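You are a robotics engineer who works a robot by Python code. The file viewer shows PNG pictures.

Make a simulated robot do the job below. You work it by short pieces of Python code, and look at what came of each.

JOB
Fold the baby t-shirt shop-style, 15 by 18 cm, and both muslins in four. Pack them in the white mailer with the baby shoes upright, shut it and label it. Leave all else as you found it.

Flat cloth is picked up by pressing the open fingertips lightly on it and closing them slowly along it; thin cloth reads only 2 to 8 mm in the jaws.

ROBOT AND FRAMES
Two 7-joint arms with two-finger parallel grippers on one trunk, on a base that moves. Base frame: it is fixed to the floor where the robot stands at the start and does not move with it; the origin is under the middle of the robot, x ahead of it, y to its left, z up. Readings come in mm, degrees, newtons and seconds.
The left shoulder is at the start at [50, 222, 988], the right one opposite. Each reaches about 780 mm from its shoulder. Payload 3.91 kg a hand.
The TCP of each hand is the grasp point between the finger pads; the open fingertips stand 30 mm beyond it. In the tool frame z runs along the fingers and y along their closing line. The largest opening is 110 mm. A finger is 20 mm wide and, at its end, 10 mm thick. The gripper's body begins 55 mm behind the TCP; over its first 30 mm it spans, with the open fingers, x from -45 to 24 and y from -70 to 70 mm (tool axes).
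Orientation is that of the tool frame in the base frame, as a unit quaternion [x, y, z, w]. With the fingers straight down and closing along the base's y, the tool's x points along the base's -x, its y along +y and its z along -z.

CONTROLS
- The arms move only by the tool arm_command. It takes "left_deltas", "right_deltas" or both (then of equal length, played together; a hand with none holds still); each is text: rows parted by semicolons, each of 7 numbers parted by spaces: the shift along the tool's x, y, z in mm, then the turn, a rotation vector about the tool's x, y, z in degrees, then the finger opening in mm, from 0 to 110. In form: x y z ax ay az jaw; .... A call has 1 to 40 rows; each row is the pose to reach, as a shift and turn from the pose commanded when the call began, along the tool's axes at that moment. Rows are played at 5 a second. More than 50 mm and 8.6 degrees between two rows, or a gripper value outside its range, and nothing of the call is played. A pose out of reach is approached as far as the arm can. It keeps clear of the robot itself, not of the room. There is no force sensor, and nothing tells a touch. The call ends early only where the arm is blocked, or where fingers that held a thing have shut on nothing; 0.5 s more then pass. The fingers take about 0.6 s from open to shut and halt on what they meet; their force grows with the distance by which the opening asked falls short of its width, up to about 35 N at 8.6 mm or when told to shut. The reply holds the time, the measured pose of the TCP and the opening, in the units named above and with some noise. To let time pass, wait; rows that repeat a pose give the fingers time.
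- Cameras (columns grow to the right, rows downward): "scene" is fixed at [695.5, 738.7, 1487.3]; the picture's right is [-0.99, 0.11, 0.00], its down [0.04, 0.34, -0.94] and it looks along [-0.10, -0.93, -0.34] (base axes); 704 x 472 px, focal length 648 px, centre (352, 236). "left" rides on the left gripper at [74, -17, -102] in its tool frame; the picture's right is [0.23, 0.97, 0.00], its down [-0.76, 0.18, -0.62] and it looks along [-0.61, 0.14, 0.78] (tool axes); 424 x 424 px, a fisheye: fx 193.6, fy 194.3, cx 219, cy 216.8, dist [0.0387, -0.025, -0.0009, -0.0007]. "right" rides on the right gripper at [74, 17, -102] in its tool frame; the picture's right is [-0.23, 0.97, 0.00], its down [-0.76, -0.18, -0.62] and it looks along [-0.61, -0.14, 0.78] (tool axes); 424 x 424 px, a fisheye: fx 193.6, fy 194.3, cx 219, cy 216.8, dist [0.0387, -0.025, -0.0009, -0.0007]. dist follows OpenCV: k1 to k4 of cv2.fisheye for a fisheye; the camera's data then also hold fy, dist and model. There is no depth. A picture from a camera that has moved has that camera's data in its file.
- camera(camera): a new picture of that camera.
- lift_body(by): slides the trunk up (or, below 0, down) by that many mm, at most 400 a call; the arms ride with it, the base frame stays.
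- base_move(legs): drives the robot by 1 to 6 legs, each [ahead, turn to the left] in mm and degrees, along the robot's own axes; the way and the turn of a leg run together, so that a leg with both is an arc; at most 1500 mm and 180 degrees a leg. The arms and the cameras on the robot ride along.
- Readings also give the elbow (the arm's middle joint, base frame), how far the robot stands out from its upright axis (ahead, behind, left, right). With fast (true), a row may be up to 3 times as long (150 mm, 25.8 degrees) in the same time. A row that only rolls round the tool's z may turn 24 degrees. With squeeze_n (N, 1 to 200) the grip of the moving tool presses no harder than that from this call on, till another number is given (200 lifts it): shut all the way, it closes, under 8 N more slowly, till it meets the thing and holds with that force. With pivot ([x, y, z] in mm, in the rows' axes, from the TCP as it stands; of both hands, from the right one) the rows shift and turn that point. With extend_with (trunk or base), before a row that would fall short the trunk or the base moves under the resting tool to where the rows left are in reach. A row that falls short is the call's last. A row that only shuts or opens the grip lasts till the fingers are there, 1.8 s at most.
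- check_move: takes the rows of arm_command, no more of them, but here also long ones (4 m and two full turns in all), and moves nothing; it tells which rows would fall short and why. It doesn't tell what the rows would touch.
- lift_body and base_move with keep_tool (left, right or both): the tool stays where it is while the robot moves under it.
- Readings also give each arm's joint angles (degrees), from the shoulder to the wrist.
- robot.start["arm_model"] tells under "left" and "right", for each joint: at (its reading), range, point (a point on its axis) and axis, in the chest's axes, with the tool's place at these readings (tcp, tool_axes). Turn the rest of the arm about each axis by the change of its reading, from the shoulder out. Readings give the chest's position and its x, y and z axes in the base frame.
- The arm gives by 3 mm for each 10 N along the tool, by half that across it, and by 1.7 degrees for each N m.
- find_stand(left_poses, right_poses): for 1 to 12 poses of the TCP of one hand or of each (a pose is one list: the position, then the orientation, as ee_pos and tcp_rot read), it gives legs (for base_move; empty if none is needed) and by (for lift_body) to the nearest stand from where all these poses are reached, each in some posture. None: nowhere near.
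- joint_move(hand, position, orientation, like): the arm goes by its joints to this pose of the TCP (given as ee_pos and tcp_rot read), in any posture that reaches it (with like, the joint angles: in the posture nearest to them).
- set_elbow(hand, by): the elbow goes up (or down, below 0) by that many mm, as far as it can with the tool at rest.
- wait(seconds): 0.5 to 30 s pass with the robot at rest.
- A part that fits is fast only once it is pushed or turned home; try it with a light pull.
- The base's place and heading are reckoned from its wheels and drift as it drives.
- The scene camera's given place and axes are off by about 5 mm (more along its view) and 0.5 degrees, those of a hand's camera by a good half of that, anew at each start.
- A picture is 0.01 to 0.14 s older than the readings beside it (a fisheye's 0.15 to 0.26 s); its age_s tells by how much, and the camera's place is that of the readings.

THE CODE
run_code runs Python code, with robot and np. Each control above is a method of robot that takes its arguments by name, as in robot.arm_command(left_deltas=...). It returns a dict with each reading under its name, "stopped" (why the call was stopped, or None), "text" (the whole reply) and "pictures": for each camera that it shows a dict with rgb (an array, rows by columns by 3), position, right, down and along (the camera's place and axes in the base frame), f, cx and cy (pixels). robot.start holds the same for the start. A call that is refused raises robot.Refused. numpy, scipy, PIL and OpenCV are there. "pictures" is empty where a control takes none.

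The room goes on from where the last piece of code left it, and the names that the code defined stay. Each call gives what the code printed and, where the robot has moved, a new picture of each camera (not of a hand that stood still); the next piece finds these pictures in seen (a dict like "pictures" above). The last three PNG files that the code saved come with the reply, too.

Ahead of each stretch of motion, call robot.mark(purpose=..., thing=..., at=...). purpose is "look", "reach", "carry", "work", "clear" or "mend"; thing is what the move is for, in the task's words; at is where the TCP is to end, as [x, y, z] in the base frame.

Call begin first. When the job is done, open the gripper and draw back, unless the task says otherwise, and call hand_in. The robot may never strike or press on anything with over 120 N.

Request:
begin()

```text
The code runs in /workdir/runs/start0.
time_s: 0.0
left_ee_pos: [341.3, -13.2, 1018.2]
left_tcp_rot: [0.0, 1.0, 0.0, 0.0]
left_gripper_width: 110.1
left_joint angles: [124.9, 12.4, -87.4, 92.3, -55.2, 97.8, -96.8]
left_elbow: [291.0, 267.0, 1157.0]
right_ee_pos: [356.4, -382.7, 998.1]
right_tcp_rot: [-0.001, 1.0, 0.0, -0.001]
right_gripper_width: 110.1
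right_joint angles: [-6.2, 121.2, 22.2, 102.0, 123.6, -96.4, 21.7]
right_elbow: [86.0, -473.0, 1146.0]
trunk travel left (down, up): [-230.0, 253.0]
robot x, y, heading: [1.5, -2.6, 0.0]
stands out: [400.0, 290.0, 320.0, 540.0]
chest position: [-0.0, 0.0, 987.9]
chest axes: [[1.0, 0.0, 0.0], [0.0, 1.0, 0.0], [0.0, 0.0, 1.0]]
at 0 s; pictures: scene, right, left
```

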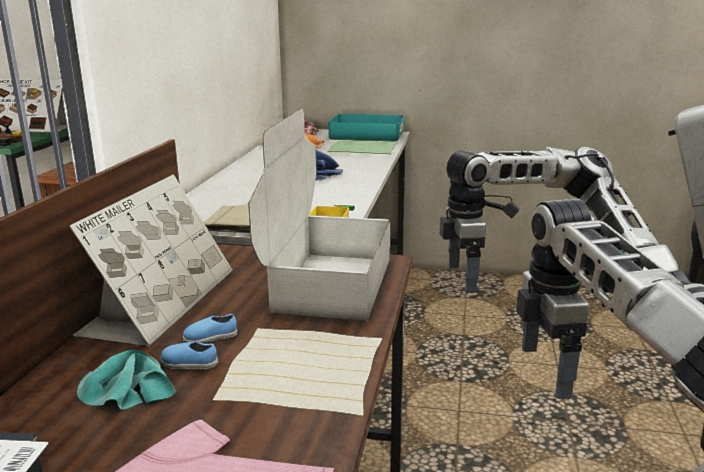

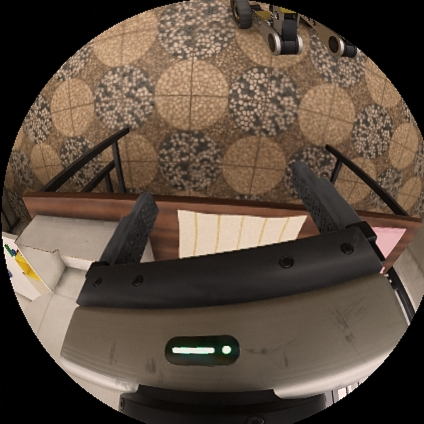

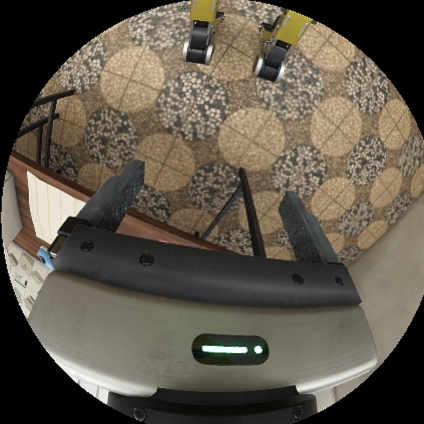

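```python
import pprint, cv2, os
from PIL import Image
s=robot.start
for k,v in s.items():
    if k!='pictures': print(k, ':', v)
for c,p in s['pictures'].items():
    print(c,{k:(v if k!='rgb' else v.shape) for k,v in p.items()})
def save(rgb,name,scale=2,box=None):
    im=Image.fromarray(np.asarray(rgb).astype(np.uint8))
    if box: im=im.crop(box)
    im=im.resize((int(im.width*scale),int(im.height*scale)),Image.BICUBIC); im.save(name)
save(s['pictures']['scene']['rgb'],'sc.png',2.5)
save(s['pictures']['scene']['rgb'],'card.png',6,(60,160,250,360))
print([m for m in dir(robot) if not m.startswith('_')])
```

```text
stopped : None
text : time_s: 0.0
left_ee_pos: [341.3, -13.2, 1018.2]
left_tcp_rot: [0.0, 1.0, 0.0, 0.0]
left_gripper_width: 110.1
left_joint angles: [124.9, 12.4, -87.4, 92.3, -55.2, 97.8, -96.8]
left_elbow: [291.0, 267.0, 1157.0]
right_ee_pos: [356.4, -382.7, 998.1]
right_tcp_rot: [-0.001, 1.0, 0.0, -0.001]
right_gripper_width: 110.1
right_joint angles: [-6.2, 121.2, 22.2, 102.0, 123.6, -96.4, 21.7]
right_elbow: [86.0, -473.0, 1146.0]
trunk travel left (down, up): [-230.0, 253.0]
robot x, y, heading: [1.5, -2.6, 0.0]
stands out: [400.0, 290.0, 320.0, 540.0]
chest position: [-0.0, 0.0, 987.9]
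chest axes: [[1.0, 0.0, 0.0], [0.0, 1.0, 0.0], [0.0, 0.0, 1.0]]
time_s : 0.0
left_ee_pos : [341.3, -13.2, 1018.2]
left_tcp_rot : [0.0, 1.0, 0.0, 0.0]
left_gripper_width : 110.1
left_joint angles : [124.9, 12.4, -87.4, 92.3, -55.2, 97.8, -96.8]
left_elbow : [291.0, 267.0, 1157.0]
right_ee_pos : [356.4, -382.7, 998.1]
right_tcp_rot : [-0.001, 1.0, 0.0, -0.001]
right_gripper_width : 110.1
right_joint angles : [-6.2, 121.2, 22.2, 102.0, 123.6, -96.4, 21.7]
right_elbow : [86.0, -473.0, 1146.0]
trunk travel left (down, up) : [-230.0, 253.0]
robot x, y, heading : [1.5, -2.6, 0.0]
stands out : [400.0, 290.0, 320.0, 540.0]
chest position : [-0.0, 0.0, 987.9]
chest axes : [[1.0, 0.0, 0.0], [0.0, 1.0, 0.0], [0.0, 0.0, 1.0]]
arm_model : {'left': {'at': [124.93, 12.4, -87.41, 92.34, -55.23, 97.85, -96.77], 'range': [[-66.0, 170.0], [-23.0, 147.0], [-147.0, 147.0], [2.0, 144.0], [-164.0, 164.0], [-115.0, 115.0], [-172.0, 172.0]], 'point': [[50.0, 157.8, 0.0], [50.0, 222.2, 0.0], [121.5, 241.4, 49.9], [291.3, 266.6, 169.6], [318.2, 179.5, 193.5], [341.2, -13.2, 220.4], [341.2, -13.2, 165.4]], 'axis': [[0.0, -1.0, 0.0], [-0.5726, 0.0, 0.8198], [-0.8007, -0.2147, -0.5592], [0.58, -0.0441, -0.8135], [-0.1172, 0.9836, -0.1369], [0.993, 0.1184, 0.0005], [-0.0005, 0.0003, 1.0]], 'slides': [False, False, False, False, False, False, False], 'tcp': [341.3, -13.2, 30.4], 'tool_axes': [[-1.0, -0.0006, -0.0005], [-0.0006, 1.0, -0.0003], [0.0005, -0.0003, -1.0]]}, 'right': {'at': [-6.19, 121.23, 22.16, 101.97, 123.58, -96.36, 21.69], 'range': [[-66.0, 170.0], [-23.0, 147.0], [-147.0, 147.0], [2.0, 144.0], [-164.0, 164.0], [-115.0, 115.0], [-172.0, 172.0]], 'point': [[50.0, -157.8, 0.0], [50.0, -222.2, 0.0], [55.0, -298.6, 46.0], [85.8, -472.8, 157.8], [175.9, -454.8, 178.8], [356.7, -382.5, 200.2],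 [356.6, -382.6, 145.2]], 'axis': [[0.0, -1.0, 0.0], [-0.9942, 0.0, 0.1079], [0.0559, -0.8551, 0.5154], [-0.2896, 0.4801, 0.828], [0.9231, 0.3687, 0.109], [0.3709, -0.9287, 0.0002], [-0.0015, -0.0009, -1.0]], 'slides': [False, False, False, False, False, False, False], 'tcp': [356.4, -382.7, 10.2], 'tool_axes': [[-1.0, -0.0014, 0.0015], [-0.0014, 1.0, -0.0009], [-0.0015, -0.0009, -1.0]]}}
scene {'position': array([ 695.5,  738.7, 1487.3]), 'right': array([-0.9941,  0.1085,  0.    ]), 'down': array([ 0.037 ,  0.3392, -0.94  ]), 'along': array([-0.102 , -0.9344, -0.3413]), 'f': 648.4, 'cx': 352.0, 'cy': 236.0, 'age_s': 0.026, 'rgb': (472, 704, 3)}
right {'position': array([ 282.6, -365.2, 1100.1]), 'right': array([ 2.240e-01,  9.746e-01, -7.000e-04]), 'down': array([ 0.7626, -0.1748,  0.6228]), 'along': array([ 0.6068, -0.14  , -0.7824]), 'f': 193.6, 'cx': 219.0, 'cy': 216.8, 'fy': 194.3, 'dist': array([ 0.0387, -0.025 , -0.0009, -0.0007]), 'model': 'fisheye', 'age_s': 0.222, 'rgb': (424, 424, 3)}
left {'position': array([ 267.9,  -31. , 1120.4]), 'right': array([-2.297e-01,  9.732e-01, -4.000e-04]), 'down': array([0.7604, 0.1797, 0.624 ]), 'along': array([ 0.6074,  0.143 , -0.7814]), 'f': 193.6, 'cx': 219.0, 'cy': 216.8, 'fy': 194.3, 'dist': array([ 0.0387, -0.025 , -0.0009, -0.0007]), 'model': 'fisheye', 'age_s': 0.224, 'rgb': (424, 424, 3)}
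['Refused', 'start']
at 0 s; pictures: sc.png, card.png
```

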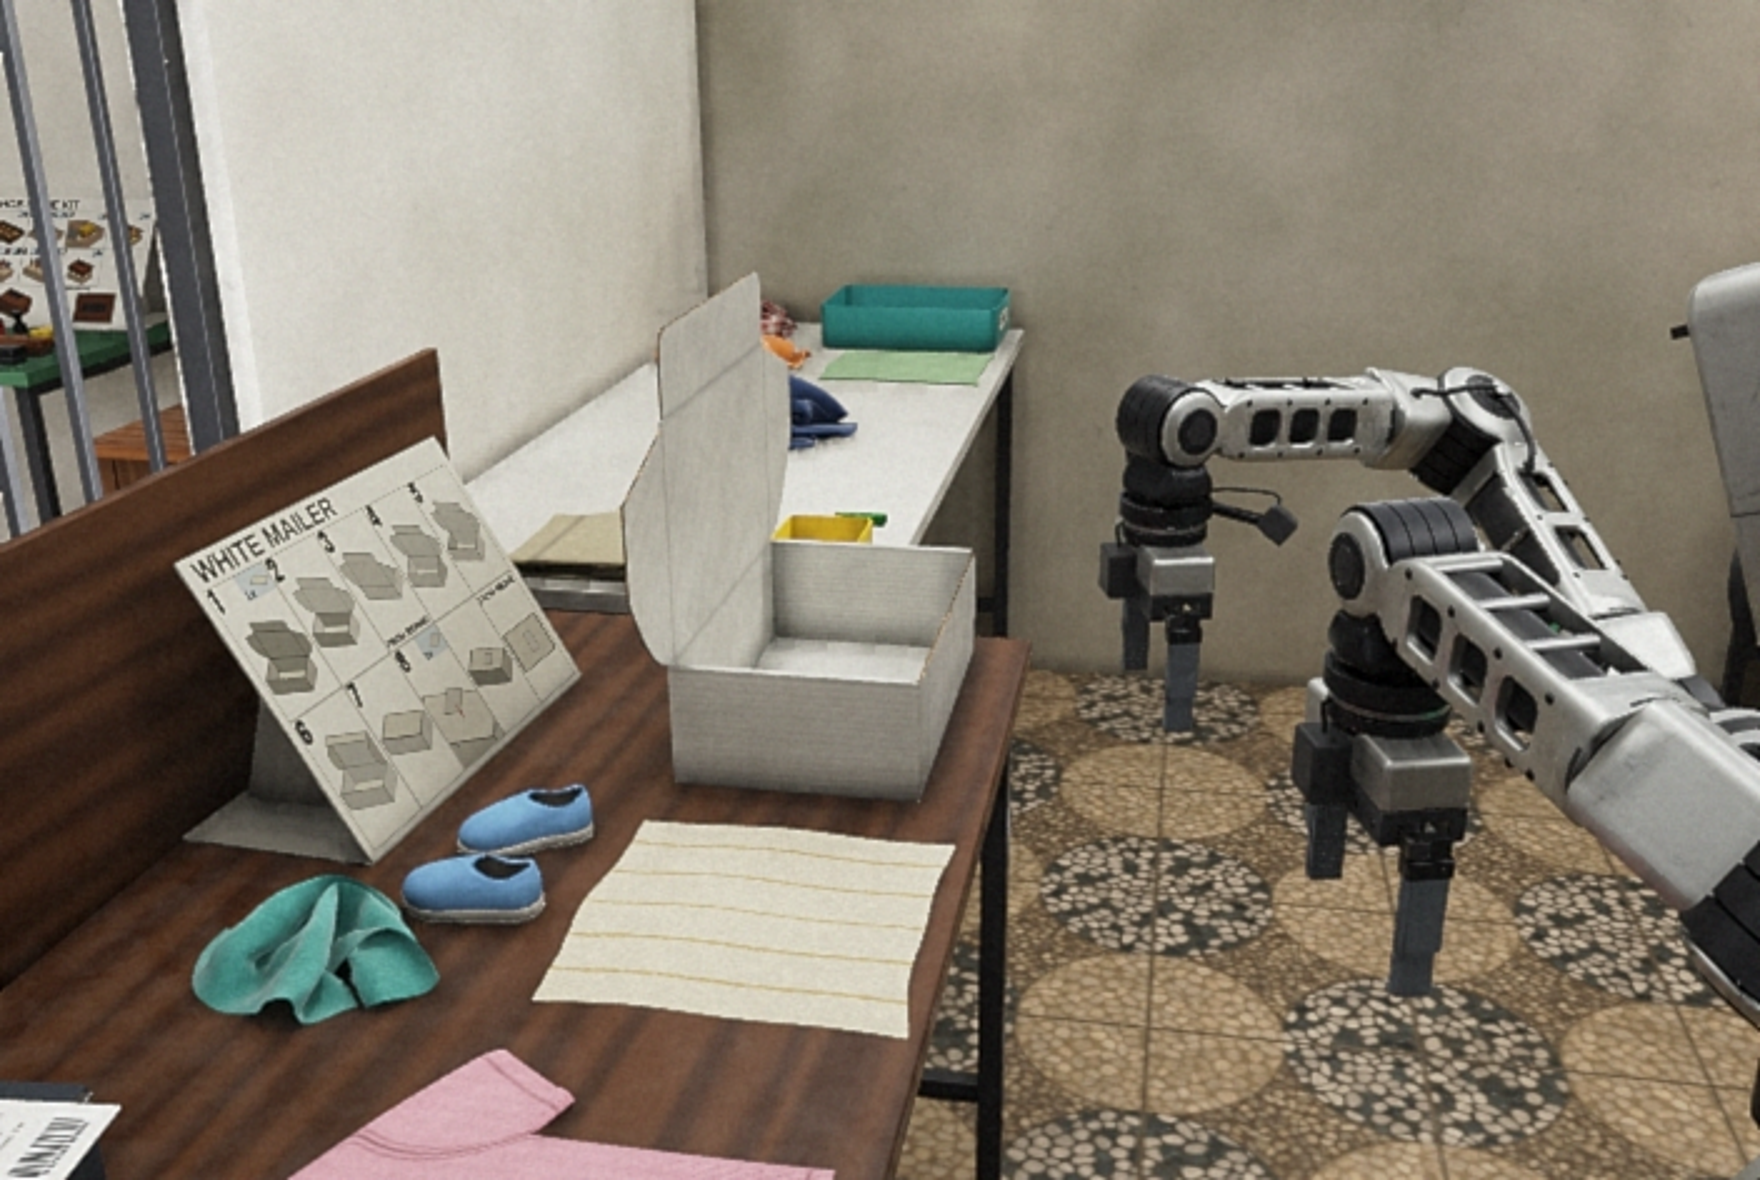

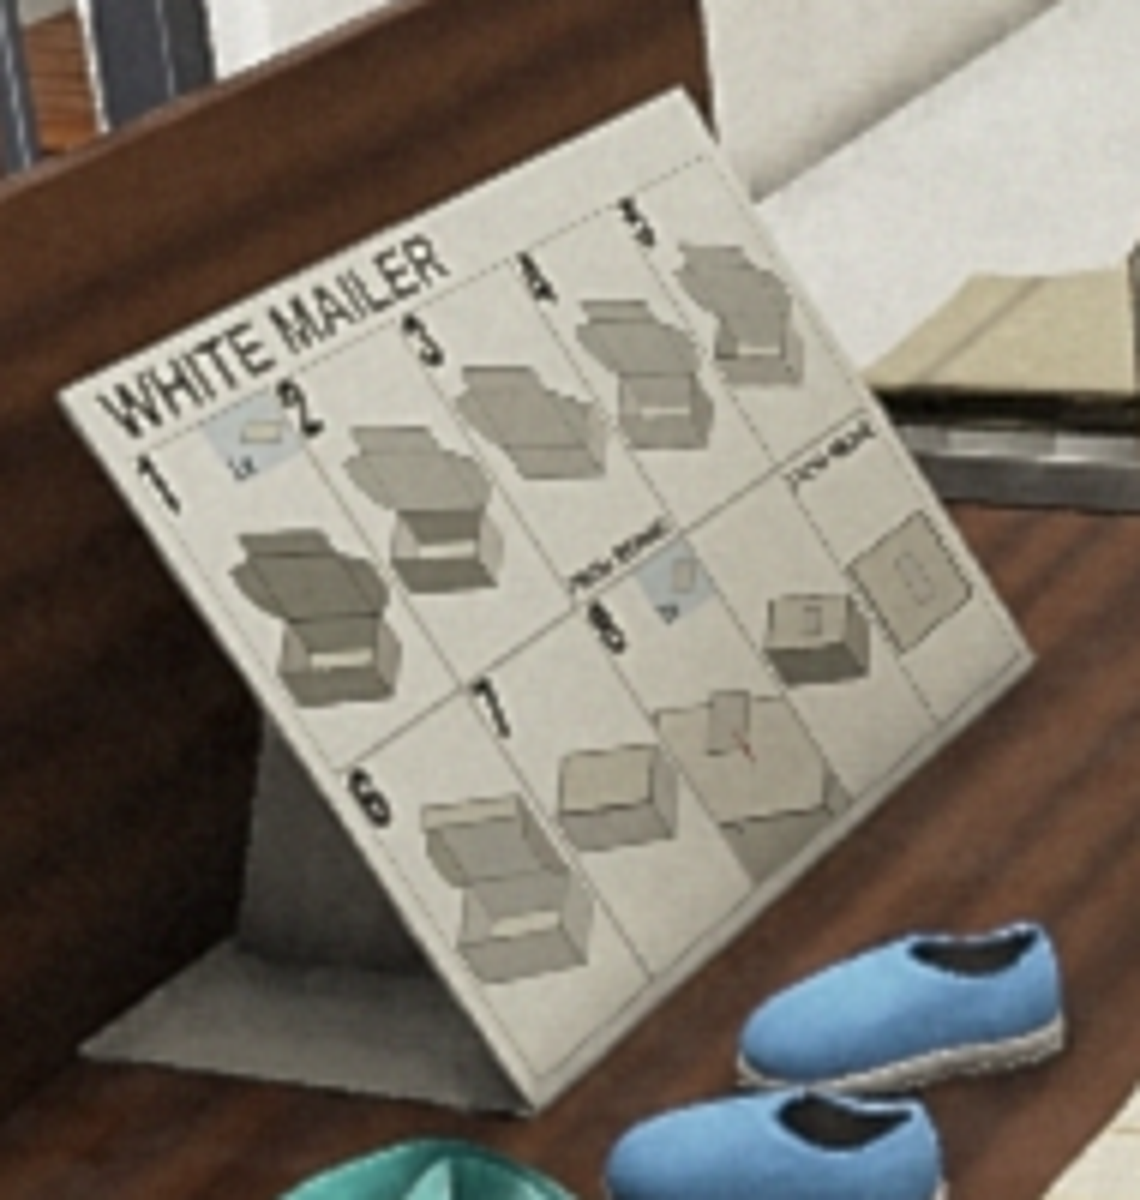

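```python
lib = r'''
import numpy as np, cv2
from PIL import Image, ImageDraw
from scipy.spatial.transform import Rotation as Rot, Slerp
def save(rgb,name,scale=2,box=None):
    im=Image.fromarray(np.asarray(rgb).astype(np.uint8))
    if box: im=im.crop(box)
    im=im.resize((int(im.width*scale),int(im.height*scale)),Image.BICUBIC); im.save(name)
def camR(p):
    return np.array([p['right'],p['down'],p['along']],float).T
def ray(p,u,v):
    R=camR(p)
    if p.get('model')=='fisheye':
        x=(u-p['cx'])/p['f']; y=(v-p['cy'])/p['fy']; td=np.hypot(x,y); k=p['dist']; t=td
        for i in range(20):
            t2=t*t; fv=t*(1+k[0]*t2+k[1]*t2**2+k[2]*t2**3+k[3]*t2**4)-td
            df=1+3*k[0]*t2+5*k[1]*t2**2+7*k[2]*t2**3+9*k[3]*t2**4; t-=fv/df
        d=np.array([x/max(td,1e-9)*np.sin(t),y/max(td,1e-9)*np.sin(t),np.cos(t)])
    else:
        d=np.array([(u-p['cx'])/p['f'],(v-p['cy'])/p['f'],1.])
    d=R@d; return np.array(p['position'],float), d/np.linalg.norm(d)
def proj(p,P):
    P=np.asarray(P,float); Q=(P-np.array(p['position']))@camR(p)
    if p.get('model')=='fisheye':
        r=np.hypot(Q[...,0],Q[...,1]); t=np.arctan2(r,Q[...,2]); k=p['dist']; t2=t*t
        td=t*(1+k[0]*t2+k[1]*t2**2+k[2]*t2**3+k[3]*t2**4); td=np.where(t>1.35,5,td); s=td/np.maximum(r,1e-9)
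        return np.stack([p['cx']+p['f']*Q[...,0]*s,p['cy']+p['fy']*Q[...,1]*s],-1)
    z=np.where(Q[...,2]>1,Q[...,2],1e-3)
    return np.stack([p['cx']+p['f']*Q[...,0]/z,p['cy']+p['f']*Q[...,1]/z],-1)
def onz(p,u,v,z):
    o,d=ray(p,u,v); return o+d*(z-o[2])/d[2]
def onplane(p,u,v,P0,n):
    o,d=ray(p,u,v); n=np.array(n,float); return o+d*((np.array(P0)-o)@n)/(d@n)
def tri(*obs):
    A=np.zeros((3,3)); b=np.zeros(3); rs=[]
    for p,u,v in obs:
        o,d=ray(p,u,v); M=np.eye(3)-np.outer(d,d); A+=M; b+=M@o; rs.append((o,M))
    P=np.linalg.solve(A,b); return P.round(1),[round(float(np.linalg.norm(M@(P-o))),1) for o,M in rs]
def ortho(p,x0,x1,y0,y1,z,name=None,res=1.0,grid=50,marks=()):
    # top view: x up, y to the left
    xs=np.arange(x1,x0,-res); ys=np.arange(y1,y0,-res)
    X,Y=np.meshgrid(xs,ys,indexing='ij'); P=np.stack([X,Y,np.full_like(X,z,dtype=float)],-1)
    uv=proj(p,P).astype(np.float32)
    im=cv2.remap(np.asarray(p['rgb']).astype(np.uint8),uv[...,0],uv[...,1],cv2.INTER_CUBIC)
    raw=im.copy()
    if grid:
        ov=im.copy()
        for x in range(int(np.ceil(x0/grid))*grid,int(x1),grid):
            r=int(round((x1-x)/res)); cv2.line(ov,(0,r),(im.shape[1],r),(0,255,255),1)
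        for y in range(int(np.ceil(y0/grid))*grid,int(y1),grid):
            c=int(round((y1-y)/res)); cv2.line(ov,(c,0),(c,im.shape[0]),(0,255,255),1)
        im=cv2.addWeighted(ov,0.3,im,0.7,0)
        for x in range(int(np.ceil(x0/grid))*grid,int(x1),grid):
            r=int(round((x1-x)/res)); cv2.putText(im,str(x),(2,r-2),0,0.42,(255,255,0),1)
        for y in range(int(np.ceil(y0/grid))*grid,int(y1),grid):
            c=int(round((y1-y)/res)); cv2.putText(im,str(y),(c+2,12),0,0.42,(255,255,0),1)
    for m in marks:
        cv2.circle(im,(int(round((y1-m[1])/res)),int(round((x1-m[0])/res))),4,(255,0,0),1)
    if name: Image.fromarray(im).save(name)
    return raw if not name else im
def persp(p,target,name,f=700,size=(900,900),up=(0,0,1)):
    o=np.array(p['position'],float); a=np.array(target,float)-o; a/=np.linalg.norm(a)
    r=np.cross(a,up); r/=np.linalg.norm(r); d=np.cross(a,r)
    U,V=np.meshgrid(np.arange(size[0])-size[0]/2,np.arange(size[1])-size[1]/2)
    P=o+100*(a+U[...,None]/f*r+V[...,None]/f*d)
    uv=proj(p,P).astype(np.float32)
    im=cv2.remap(np.asarray(p['rgb']).astype(np.uint8),uv[...,0],uv[...,1],cv2.INTER_CUBIC)
    if name: Image.fromarray(im).save(name)
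    return dict(position=o,right=r,down=d,along=a,f=f,cx=size[0]/2,cy=size[1]/2,rgb=im)
'''
open('lib.py','w').write(lib); exec(lib)
np.set_printoptions(suppress=True,precision=1)
P0=s['pictures']
save(P0['right']['rgb'],'r.png',3)
save(P0['left']['rgb'],'l.png',3)
print(tri((P0['scene'],381.5,338),(P0['right'],178,210)))
print(tri((P0['scene'],363,415),(P0['right'],307,215)))
```

```text
(array([ 492. , -500.5,  791.2]), [4.9, 4.9])
(array([ 566.7, -233.8,  788. ]), [3.5, 3.5])
at 0 s; pictures: r.png, l.png
```

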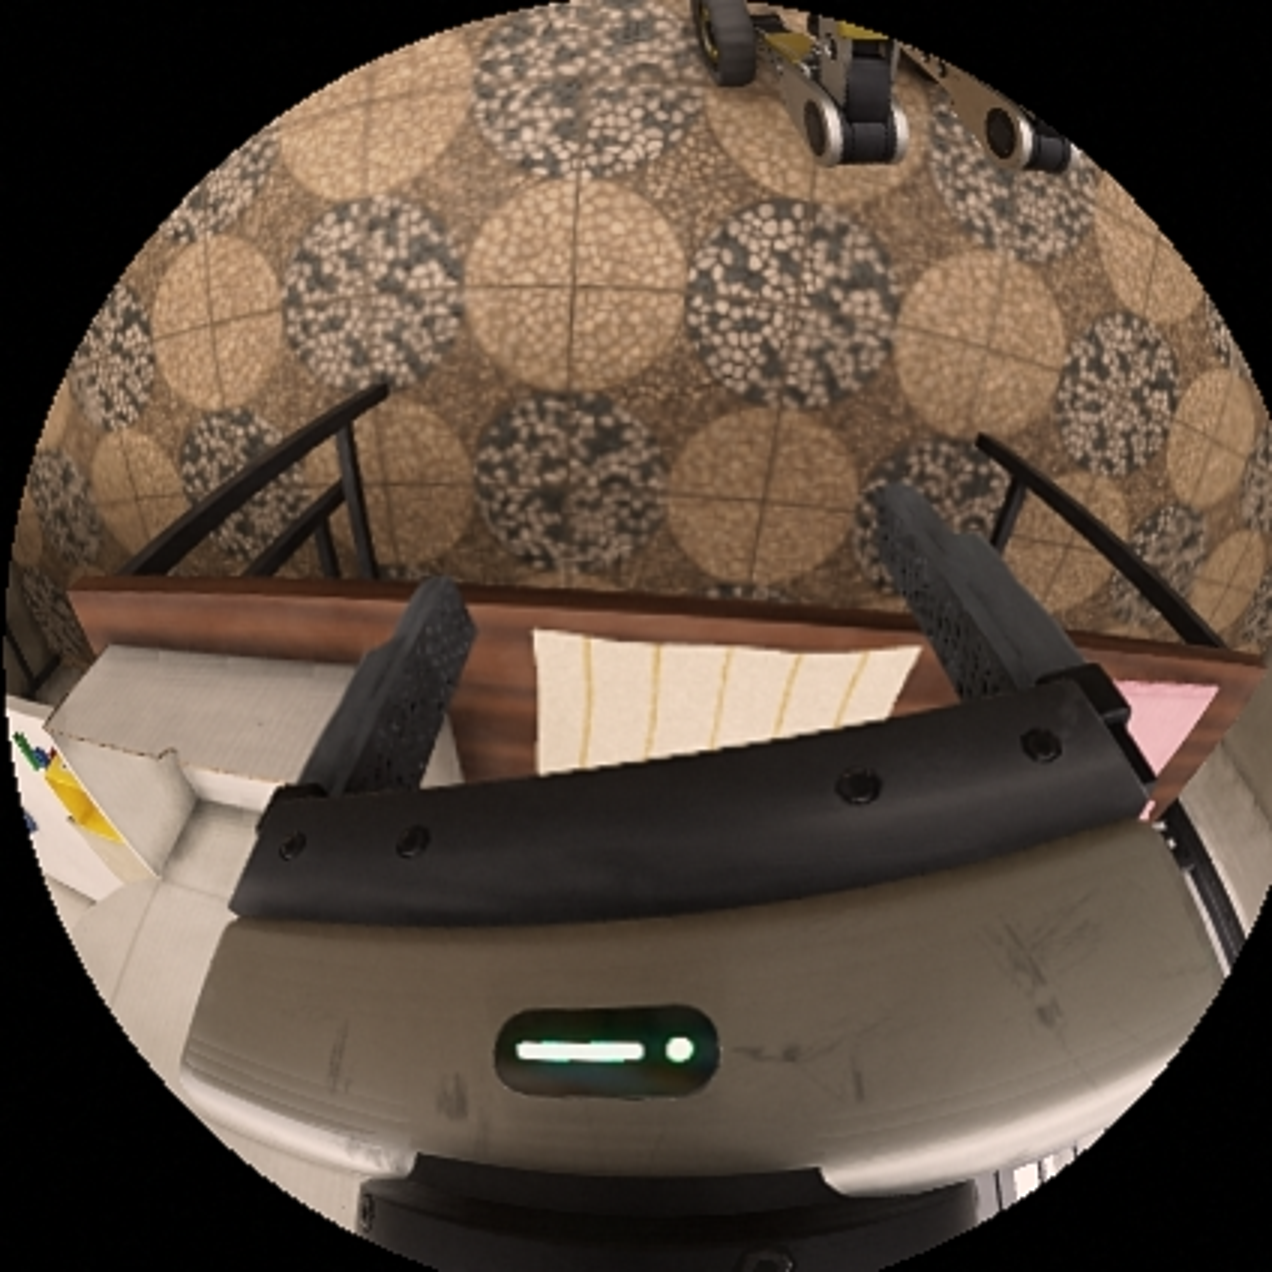

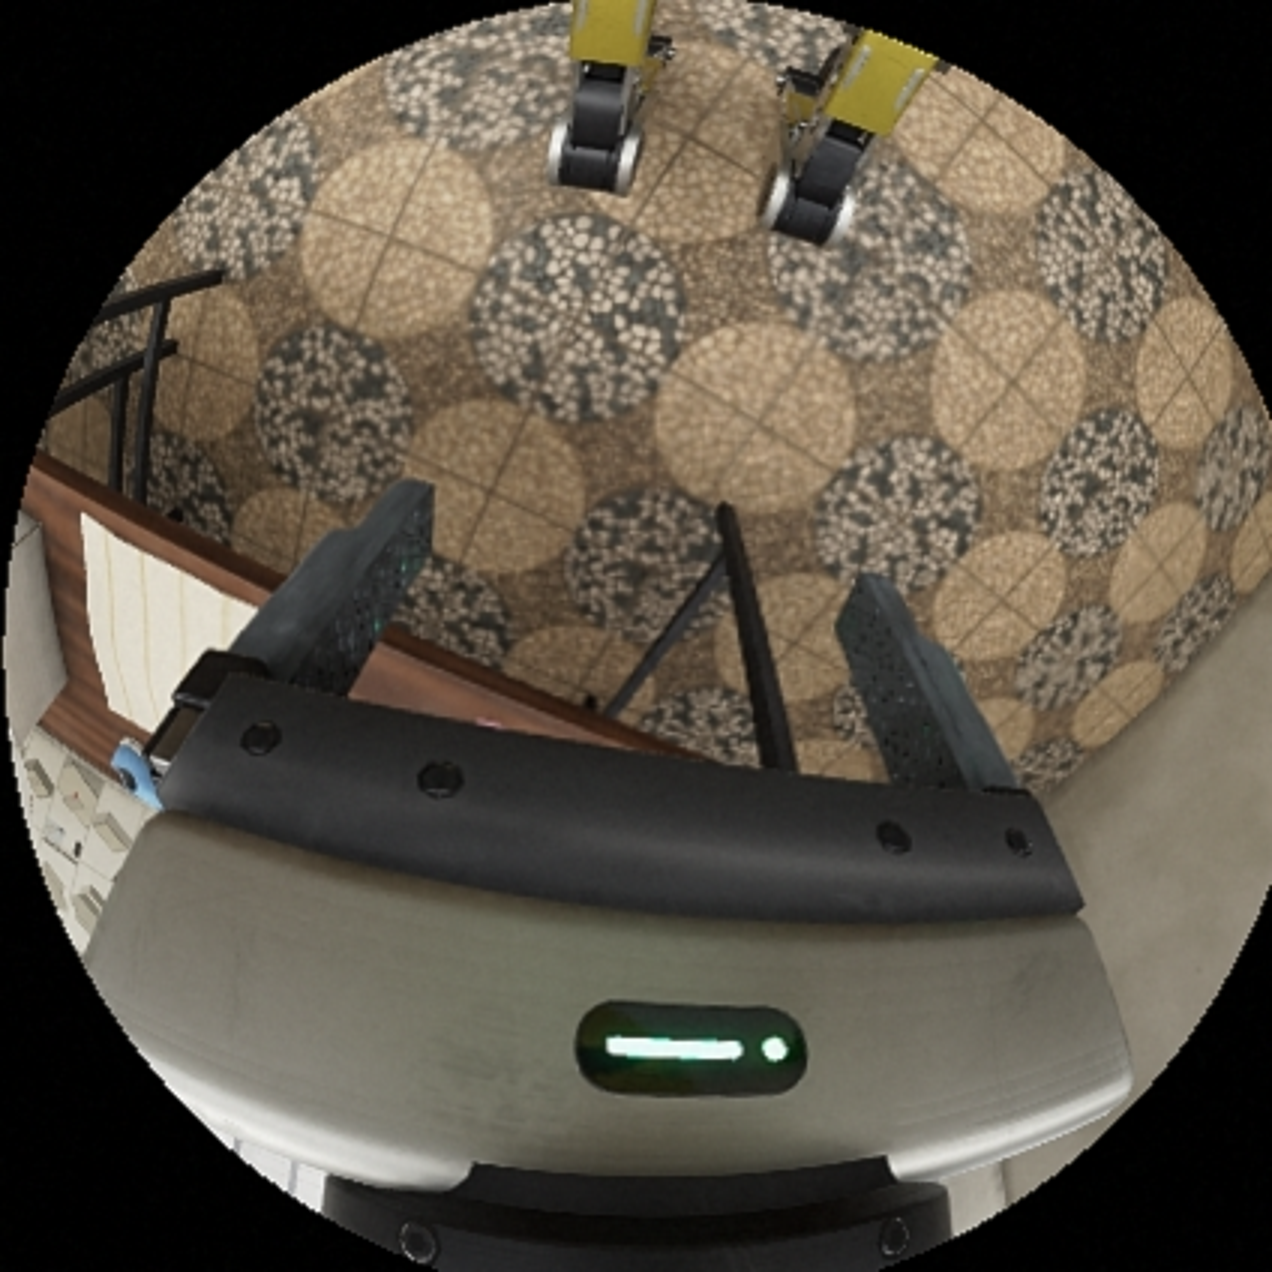

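```python
ortho(P0['scene'],350,1250,-1000,300,790,'o.png',res=1.0)
sc=P0['scene']
for n,(u,v) in dict(m1=(257,328.5),m2=(381.5,338),m3=(363,415),m4=(213.5,400),boxBL=(270.5,312),boxFL=(367.5,320),tcorner=(412,256.5),tedge=(357,471),cardL=(148,345),cardR=(232,270),shoe1=(200,335),shoe2=(188,362)).items():
    print(n,onz(sc,u,v,790))
```

```text
m1 [ 767.3 -584.2  790. ]
m2 [ 493.9 -510.2  790. ]
m3 [ 569.4 -235.   790. ]
m4 [ 839.6 -311.1  790. ]
boxBL [ 737.6 -664.1  790. ]
boxFL [ 513.3 -598.2  790. ]
tcorner [ 333.1 -978.4  790. ]
tedge [597.1 -90.1 790. ]
cardL [ 998.5 -534.2  790. ]
cardR [ 845.3 -933.5  790. ]
shoe1 [ 892.1 -567.3  790. ]
shoe2 [ 903.9 -453.6  790. ]
at 0 s; pictures: o.png
```

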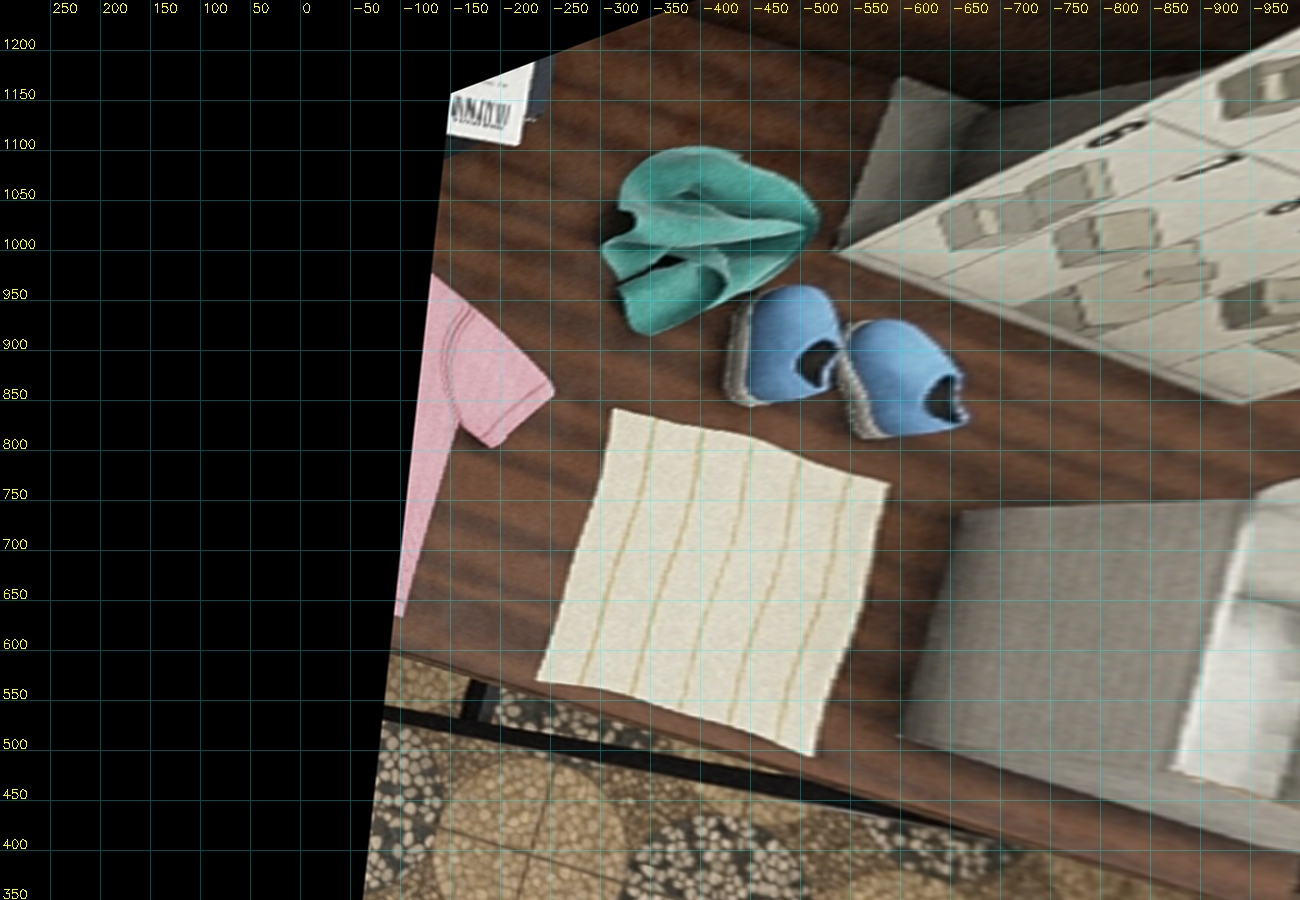

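```python
L0=P0['left'];R0=P0['right']
print(tri((L0,199,56),(R0,286,48)), tri((L0,269,72),(R0,346,50)))
print('leg left', onz(L0,241.5,169,0), onz(R0,327,146,0),'leg right',onz(L0,74,91,0),onz(R0,128,130,0))
print('table left corner',onz(R0,422,222,790), 'tshirt hem L', onz(R0,405.5,228.5,790))
TH=np.radians(-16.5)
RT=Rot.from_euler('z',TH).as_matrix()
def T2B(p): return RT@np.array(p,float)
def B2T(p): return RT.T@np.array(p,float)
for p in [onz(L0,241.5,169,0),onz(R0,128,130,0),onz(R0,422,222,790),onz(R0,405.5,228.5,790)]: print(B2T(p))
print(robot.find_stand(left_poses=[[*T2B([1000,330,820]),*( Rot.from_euler('z',TH)*Rot.from_quat([0,1,0,0])).as_quat()]], right_poses=[[*T2B([1000,80,820]),*( Rot.from_euler('z',TH)*Rot.from_quat([0,1,0,0])).as_quat()]]))
```

```text
(array([ 183.4, -118.9,  407.9]), [1.3, 1.3]) (array([179.1, 118.3, 418.2]), [1.1, 1.1])
leg left [732.1 223.8   0. ] [733.9 229.    0. ] leg right [ 371.1 -938.8    0. ] [ 376.1 -941.4    0. ]
table left corner [700.4 251.3 790. ] tshirt hem L [703.  150.5 790. ]
[638.4 422.6   0. ]
[ 628.  -795.8    0. ]
[600.2 439.9 790. ]
[631.3 344.  790. ]
{'stopped': None, 'text': 'legs: [[0.0, -9.5], [456.2, 0.0], [0.0, -5.5]]\nby: 0.0', 'legs': [[0.0, -9.5], [456.2, 0.0], [0.0, -5.5]], 'by': 0.0, 'pictures': {}}
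at 0 s; pictures: scene
```

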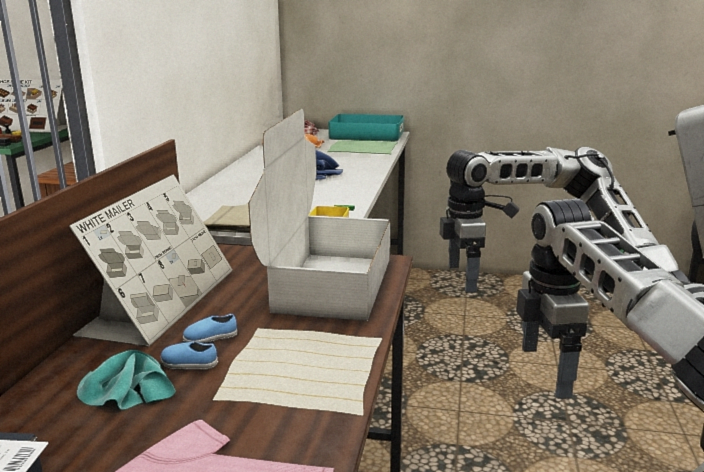

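```python
for uv in [(420,200),(385,232),(352,262)]: print(B2T(onz(L0,*uv,0)))
for uv in [(380,258),(400,264)]: print(B2T(onz(sc,*uv,0)))
print('wheel',onz(R0,240,27,60),onz(R0,240,15,100))
lib2=r'''
def ortho(p,x0,x1,y0,y1,z,name=None,res=1.0,grid=50,marks=()):
    # top view in TABLE frame: x up, y to the left
    xs=np.arange(x1,x0,-res); ys=np.arange(y1,y0,-res)
    X,Y=np.meshgrid(xs,ys,indexing='ij'); P=np.stack([X,Y,np.full_like(X,z,dtype=float)],-1)@RT.T
    uv=proj(p,P).astype(np.float32)
    im=cv2.remap(np.asarray(p['rgb']).astype(np.uint8),uv[...,0],uv[...,1],cv2.INTER_CUBIC)
    raw=im.copy()
    if grid:
        ov=im.copy()
        gx=range(int(np.ceil(x0/grid))*grid,int(x1),grid); gy=range(int(np.ceil(y0/grid))*grid,int(y1),grid)
        for x in gx:
            r=int(round((x1-x)/res)); cv2.line(ov,(0,r),(im.shape[1],r),(0,255,255),1)
        for y in gy:
            c=int(round((y1-y)/res)); cv2.line(ov,(c,0),(c,im.shape[0]),(0,255,255),1)
        im=cv2.addWeighted(ov,0.3,im,0.7,0)
        for x in gx:
            r=int(round((x1-x)/res)); cv2.putText(im,str(x),(2,r-2),0,0.42,(255,255,0),1)
        for y in gy:
            c=int(round((y1-y)/res)); cv2.putText(im,str(y),(c+2,12),0,0.42,(255,255,0),1)
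    for m in marks:
        cv2.circle(im,(int(round((y1-m[1])/res)),int(round((x1-m[0])/res))),4,(255,0,0),1)
    if name: Image.fromarray(im).save(name)
    return raw if not name else im
RTr=Rot.from_matrix(RT)
DOWN=Rot.from_quat([0,1,0,0])
def ori(yaw=0,pitch=0,roll=0):
    # table frame. yaw about z (0: closing along Y, camera toward robot); pitch>0: fingers point ahead (away from camera side); roll>0: fingers point to tool +y (left at yaw 0)
    return Rot.from_euler('z',yaw,degrees=True)*Rot.from_euler('y',-pitch,degrees=True)*Rot.from_euler('x',roll,degrees=True)*DOWN
def lean(R,az,ang):
    # lean the fingers by ang toward table azimuth az
    d=np.array([np.cos(np.radians(az)),np.sin(np.radians(az)),0]); ax=np.cross([0,0,-1],d)
    return Rot.from_rotvec(ax*np.radians(ang))*R
CMD={}; LAST={}
def meas(h,r=None):
    r=r or LAST['r']
    return B2T(r[h+'_ee_pos']), RTr.inv()*Rot.from_quat(r[h+'_tcp_rot'])
def sync(r,hands=('left','right'),jaw=False):
    LAST['r']=r
    for h in hands:
        p,R=meas(h,r); j=CMD[h][2] if (h in CMD and not jaw) else min(110.,r[h+'_gripper_width'])
        CMD[h]=(p,R,j)
def status(r=None):
    r=r or LAST['r']
    for h in ('left','right'):
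        p,R=meas(h,r); c=CMD[h]
        print(h,'T',p.round(1),'err',(p-c[0]).round(1),'rot err %.1f'%np.degrees((R*c[1].inv()).magnitude()),'jaw',r[h+'_gripper_width'],'q',r[h+'_joint angles'],'elb',B2T(r[h+'_elbow']).round(0))
    b=r['robot x, y, heading']
    print('t',r['time_s'],'base',B2T([b[0],b[1],0])[:2].round(1),'hd %.1f'%(b[2]-np.degrees(TH)),'chest z',r['chest position'][2],'stopped',r['stopped'])
def W(p=None,R=None,j=None,n=None,v=None): return dict(p=p,R=R,j=j,n=n,v=v)
def seg_n(a,w,v,wmax=8.0):
    p=a[0] if w['p'] is None else np.array(w['p'],float); R=a[1] if w['R'] is None else w['R']; j=a[2] if w['j'] is None else w['j']
    rv=np.degrees((a[1].inv()*R).as_rotvec()); vv=w['v'] or v
    n=max(int(np.ceil(np.linalg.norm(p-a[0])/vv-1e-6)),int(np.ceil(np.linalg.norm(rv)/wmax-1e-6)),1,w['n'] or 1)
    return (p,R,j),n
def expand(paths,v=40):
    out={h:[] for h in paths}; cur={h:CMD[h] for h in paths}
    K=max(len(x) for x in paths.values())
    for k in range(K):
        tg={};n=1
        for h in paths:
            w=paths[h][k] if k<len(paths[h]) else W()
            tg[h],m=seg_n(cur[h],w,v); n=max(n,m)
        for h in paths:
            a=cur[h];b=tg[h]; rv=(a[1].inv()*b[1]).as_rotvec()
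            for i in range(1,n+1):
                t=i/n; out[h].append((a[0]+(b[0]-a[0])*t,a[1]*Rot.from_rotvec(rv*t),a[2]+(b[2]-a[2])*t))
            cur[h]=b
    return out
def rowtext(c,poses):
    rows=[]
    for p,R,j in poses:
        d=c[1].inv().apply(p-c[0]); a=np.degrees((c[1].inv()*R).as_rotvec())
        rows.append(' '.join('%.2f'%x for x in [*d,*a,min(110,max(0,j))]))
    return '; '.join(rows)
def play(ps,quiet=False,**kw):
    N=len(next(iter(ps.values()))); i=0
    while i<N:
        m=min(40,N-i)
        # keep the turn within a call under 170 deg
        for h in ps:
            for k in range(m):
                if np.degrees((CMD[h][1].inv()*ps[h][i+k][1]).magnitude())>150: m=max(1,k); break
        args={h+'_deltas':rowtext(CMD[h],ps[h][i:i+m]) for h in ps}
        r=robot.arm_command(**args,**kw); LAST['r']=r
        for h in ps: CMD[h]=ps[h][i+m-1]
        extra=[l for l in r['text'].split('\n') if not any(l.startswith(x) for x in ('time_s','left_','right_','trunk travel','robot x','stands out','chest '))]
        if extra: print('NOTE',extra)
        if r['stopped']:
            print('STOPPED',r['stopped']); status(r); sync(r,tuple(ps)); raise RuntimeError('stopped')
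        i+=m
    if not quiet: status(r)
    return r
def go(left=None,right=None,v=40,quiet=False,**kw):
    paths={h:x for h,x in (('left',left),('right',right)) if x}
    return play(expand(paths,v),quiet,**kw)
def chk(left=None,right=None,v=45):
    paths={h:x for h,x in (('left',left),('right',right)) if x}
    ps=expand(paths,v); N=len(next(iter(ps.values())))
    idx=list(range(N)) if N<=40 else sorted(set(np.linspace(0,N-1,40).round().astype(int)))
    r=robot.check_move(**{h+'_deltas':rowtext(CMD[h],[ps[h][i] for i in idx]) for h in ps})
    print('check(%d rows):'%N,r['text']); return r
def mark(purpose,thing,at): robot.mark(purpose=purpose,thing=thing,at=[float(x) for x in T2B(at)])
def pic(c): return robot.camera(camera=c)['pictures'][c]
def pz(p,u,v,z): return B2T(onz(p,u,v,z))
def triT(*obs):
    P,e=tri(*obs); return B2T(P).round(1),e
def baseT():
    b=LAST['r']['robot x, y, heading']; return B2T([b[0],b[1],0])[:2], b[2]-np.degrees(TH)
'''
open('lib2.py','w').write(lib2); exec(lib2)
sync(s,jaw=True); status()
ortho(sc,550,1350,-900,450,790,'o.png');
```

```text
[-221.1 2237.     0. ]
[ 343.9 2125.1    0. ]
[ 858.9 2135.5   -0. ]
[  947.4 -2765.5     0. ]
[  815.8 -2691.2     0. ]
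wheel [  -3.4 -198.2   60. ] [ -61.2 -188.8  100. ]
left T [ 331.    84.3 1018.2] err [0. 0. 0.] rot err 0.0 jaw 110.1 q [124.9, 12.4, -87.4, 92.3, -55.2, 97.8, -96.8] elb [ 203.  339. 1157.]
right T [ 450.4 -265.7  998.1] err [0. 0. 0.] rot err 0.0 jaw 110.1 q [-6.2, 121.2, 22.2, 102.0, 123.6, -96.4, 21.7] elb [ 217. -429. 1146.]
t 0.0 base [ 2.2 -2.1] hd 16.5 chest z 987.9 stopped None
at 0 s; pictures: o.png
```

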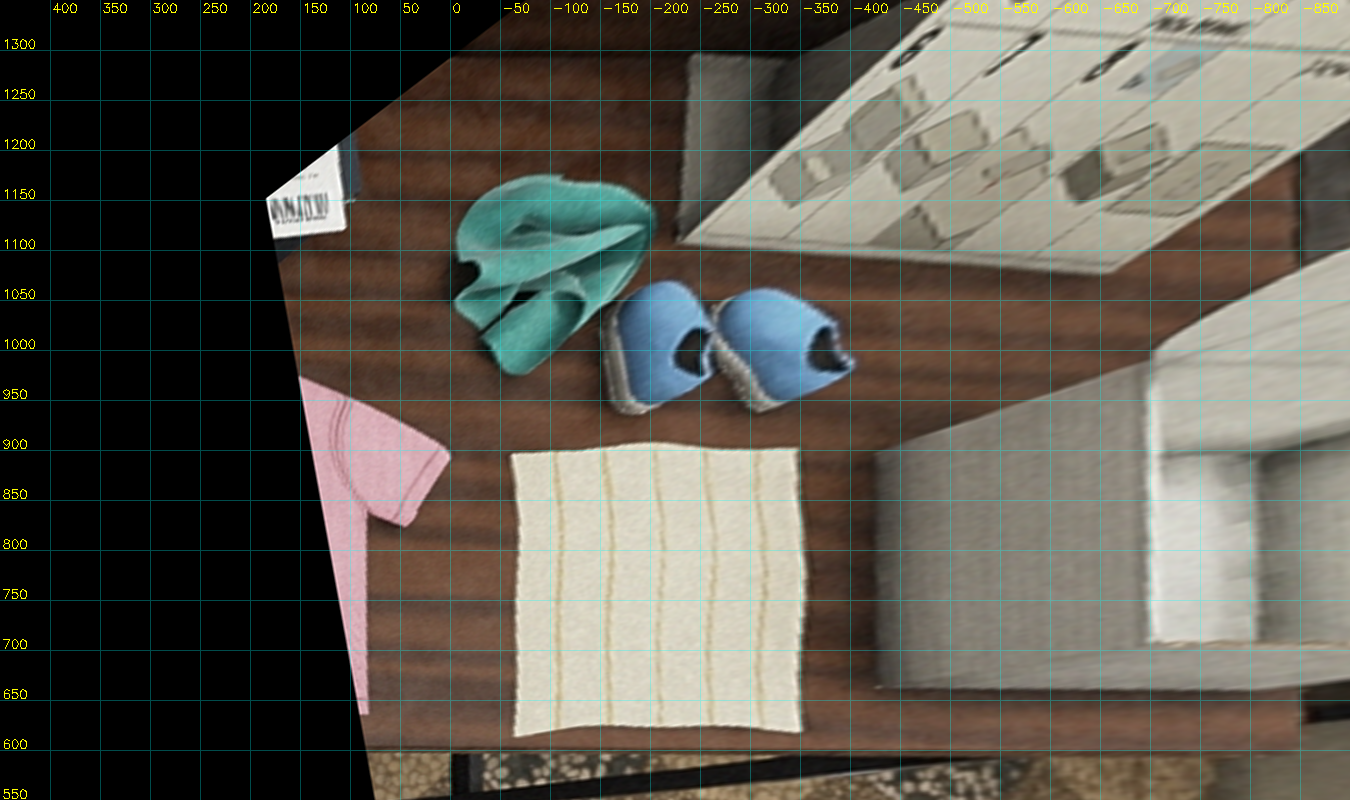

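```python
def drive_to(X,Y,hd=0,back=False):
    p,h=baseT(); d=np.array([X,Y])-p; a=np.degrees(np.arctan2(d[1],d[0])); L=np.linalg.norm(d)
    if back: a=(a+360)%360-180; L=-L
    legs=[[0,float(a-h)],[float(L),0],[0,float(hd-a)]]
    return legs
legs=drive_to(400,200); print(legs)
mark('reach','baby t-shirt',[741,187,1018])
r=robot.base_move(legs=legs); print(r['text']); sync(r); status()
pl=pic('left'); pr=pic('right'); ps_=pic('scene')
ortho(pl,550,1350,-200,550,790,'o.png')
save(pl['rgb'],'l.png',2.5)
```

```text
[[0, 10.427439150116136], [446.1999974435394, 0], [0, -26.927439150116136]]
time_s: 4.8
left_ee_pos: [758.7, -25.0, 1018.3]
left_tcp_rot: [0.137, 0.991, 0.0, 0.0]
left_gripper_width: 110.1
left_joint angles: [124.9, 12.4, -87.4, 92.3, -55.3, 97.9, -96.8]
left_elbow: [787.0, 258.0, 1157.0]
right_ee_pos: [671.5, -384.4, 997.9]
right_tcp_rot: [0.137, 0.991, 0.0, -0.001]
right_gripper_width: 110.1
right_joint angles: [-6.1, 121.1, 22.1, 102.1, 123.5, -96.4, 21.7]
right_elbow: [386.0, -397.0, 1145.0]
trunk travel left (down, up): [-230.0, 253.0]
robot x, y, heading: [433.3, 79.7, -15.9]
stands out: [400.0, 290.0, 320.0, 540.0]
chest position: [433.9, 81.3, 987.9]
chest axes: [[0.9618, -0.2739, 0.0], [0.2739, 0.9618, -0.0002], [0.0001, 0.0002, 1.0]]
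left T [ 734.6  191.5 1018.3] err [0. 0. 0.] rot err 0.0 jaw 110.1 q [124.9, 12.4, -87.4, 92.3, -55.3, 97.9, -96.8] elb [ 681.  471. 1157.]
right T [ 753.  -177.9  997.9] err [0. 0. 0.] rot err 0.0 jaw 110.1 q [-6.1, 121.1, 22.1, 102.1, 123.5, -96.4, 21.7] elb [ 483. -271. 1145.]
t 4.8 base [392.8 199.5] hd 0.6 chest z 987.9 stopped None
at 5 s; pictures: scene, right, left, o.png, l.png
```

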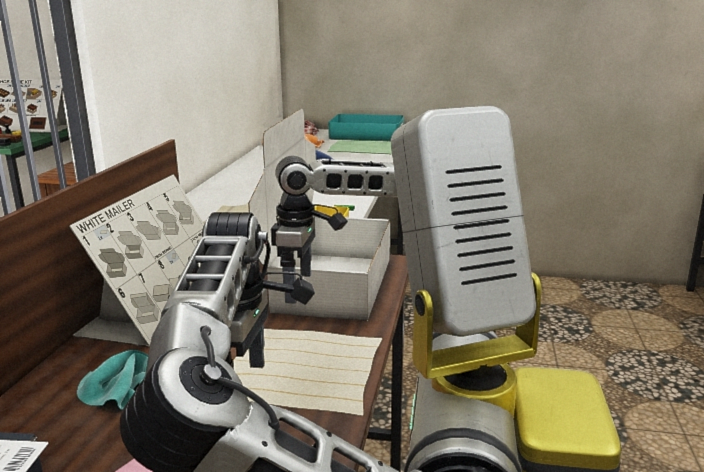

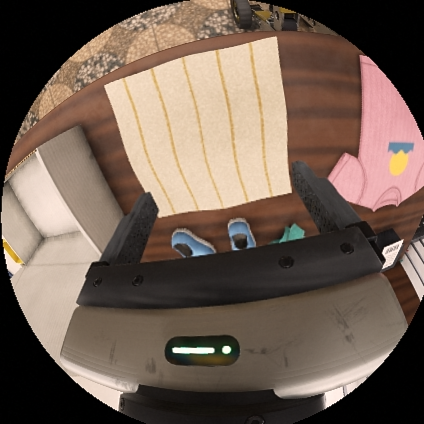

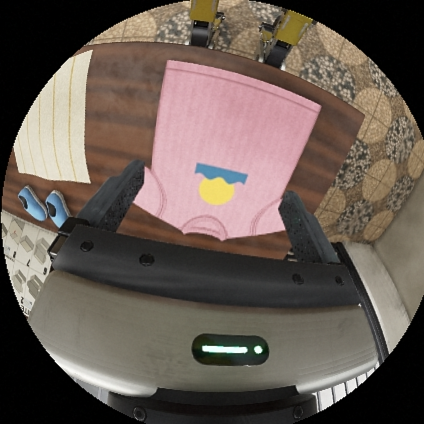

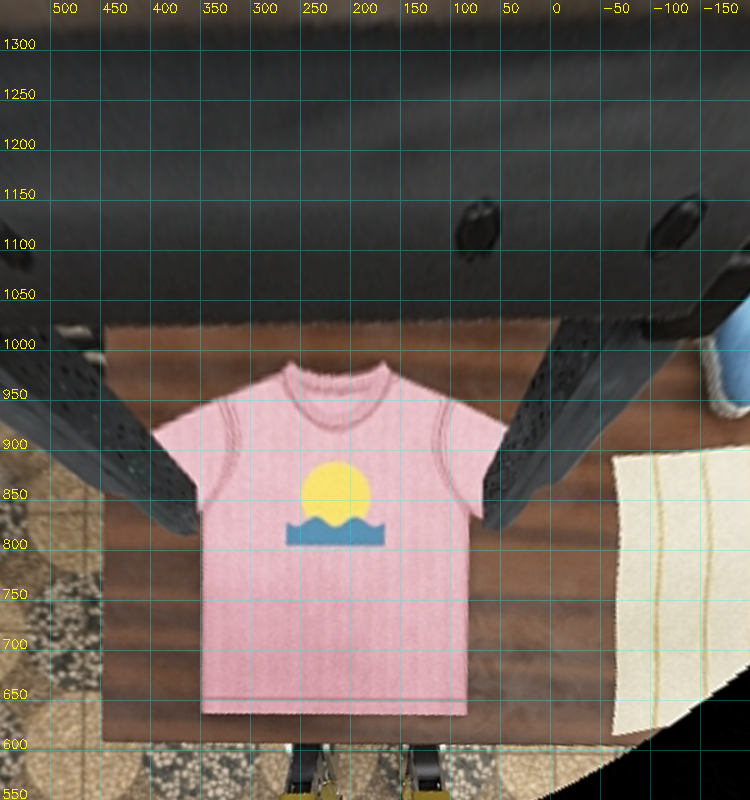

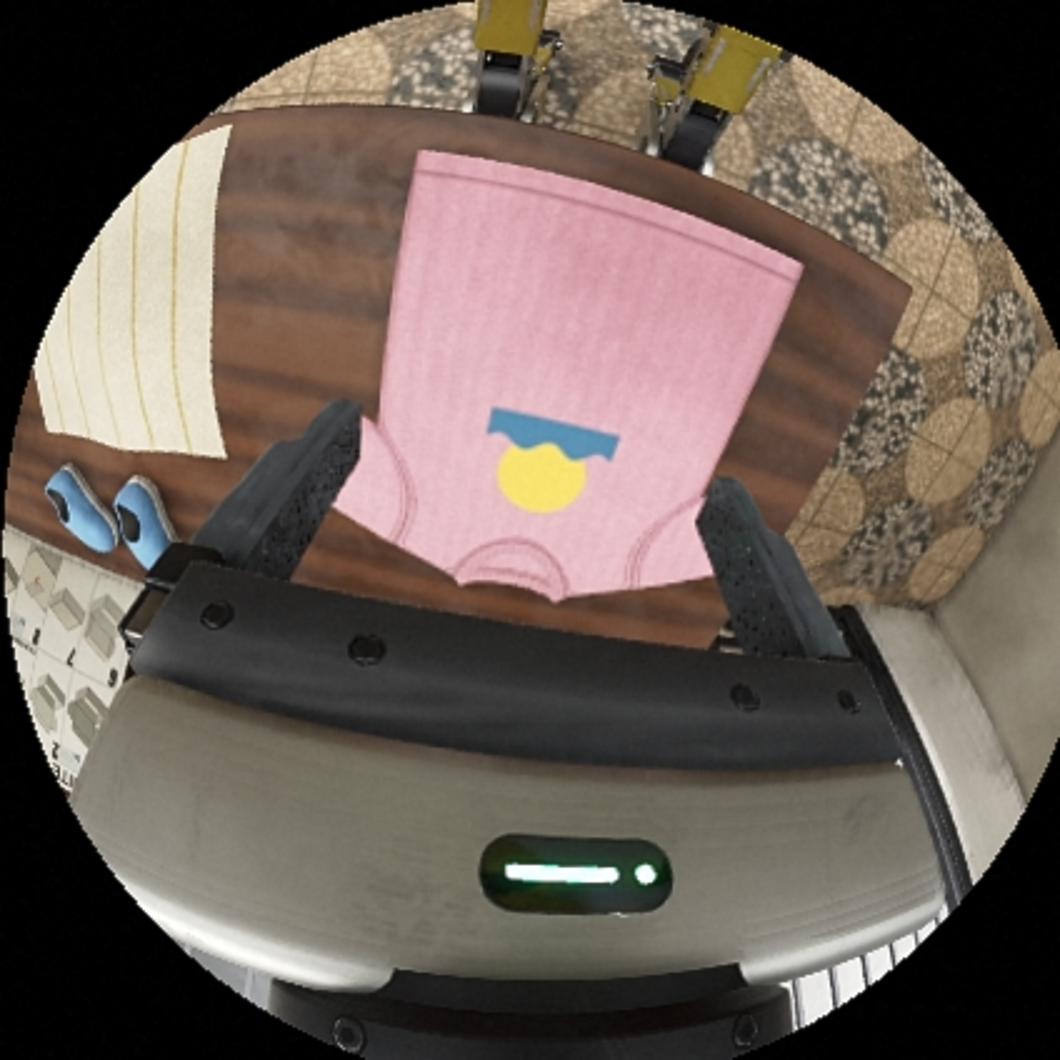

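```python
PICS={'l1':pl,'r1':pr,'s0':sc,'l0':L0,'r0':R0}
def corner(p,u,v,w=3):
    g=cv2.cvtColor(np.asarray(p['rgb']).astype(np.uint8),cv2.COLOR_RGB2GRAY)
    c=np.array([[[u,v]]],np.float32); cv2.cornerSubPix(g,c,(w,w),(-1,-1),(3,40,0.01)); return tuple(float(x) for x in c[0,0])
for a,b in [((92.5,50),(277.5,37)),((90,183),(291,193)),((167.5,60),(360,55))]:
    ca=corner(pl,*a); cb=corner(pr,*b); print(ca,cb,triT((pl,*ca),(pr,*cb)))
a=ortho(pl,580,1100,-450,470,790,None); b=ortho(pr,580,1100,-450,470,790,None); c=ortho(sc,580,1100,-450,470,790,None)
Image.fromarray(np.vstack([b,cv2.addWeighted(a,.5,b,.5,0),cv2.addWeighted(c,.5,b,.5,0)])).save('o.png')
save(pr['rgb'],'r.png',2.5)
persp(pl,T2B([1150,-400,900]),'card.png',f=900)
```

```text
(92.40179443359375, 49.17778015136719) (276.0271301269531, 35.986663818359375) (array([613.9, -62.7, 789. ]), [1.0, 1.0])
(90.41063690185547, 182.74566650390625) (291.33062744140625, 192.271484375) (array([893.7, -63.2, 787.4]), [1.2, 1.2])
(167.41232299804688, 59.554473876953125) (360.6304626464844, 53.9444465637207) (array([634.6,  85.6, 795.9]), [1.4, 1.4])
at 5 s; pictures: o.png, r.png, card.png
```

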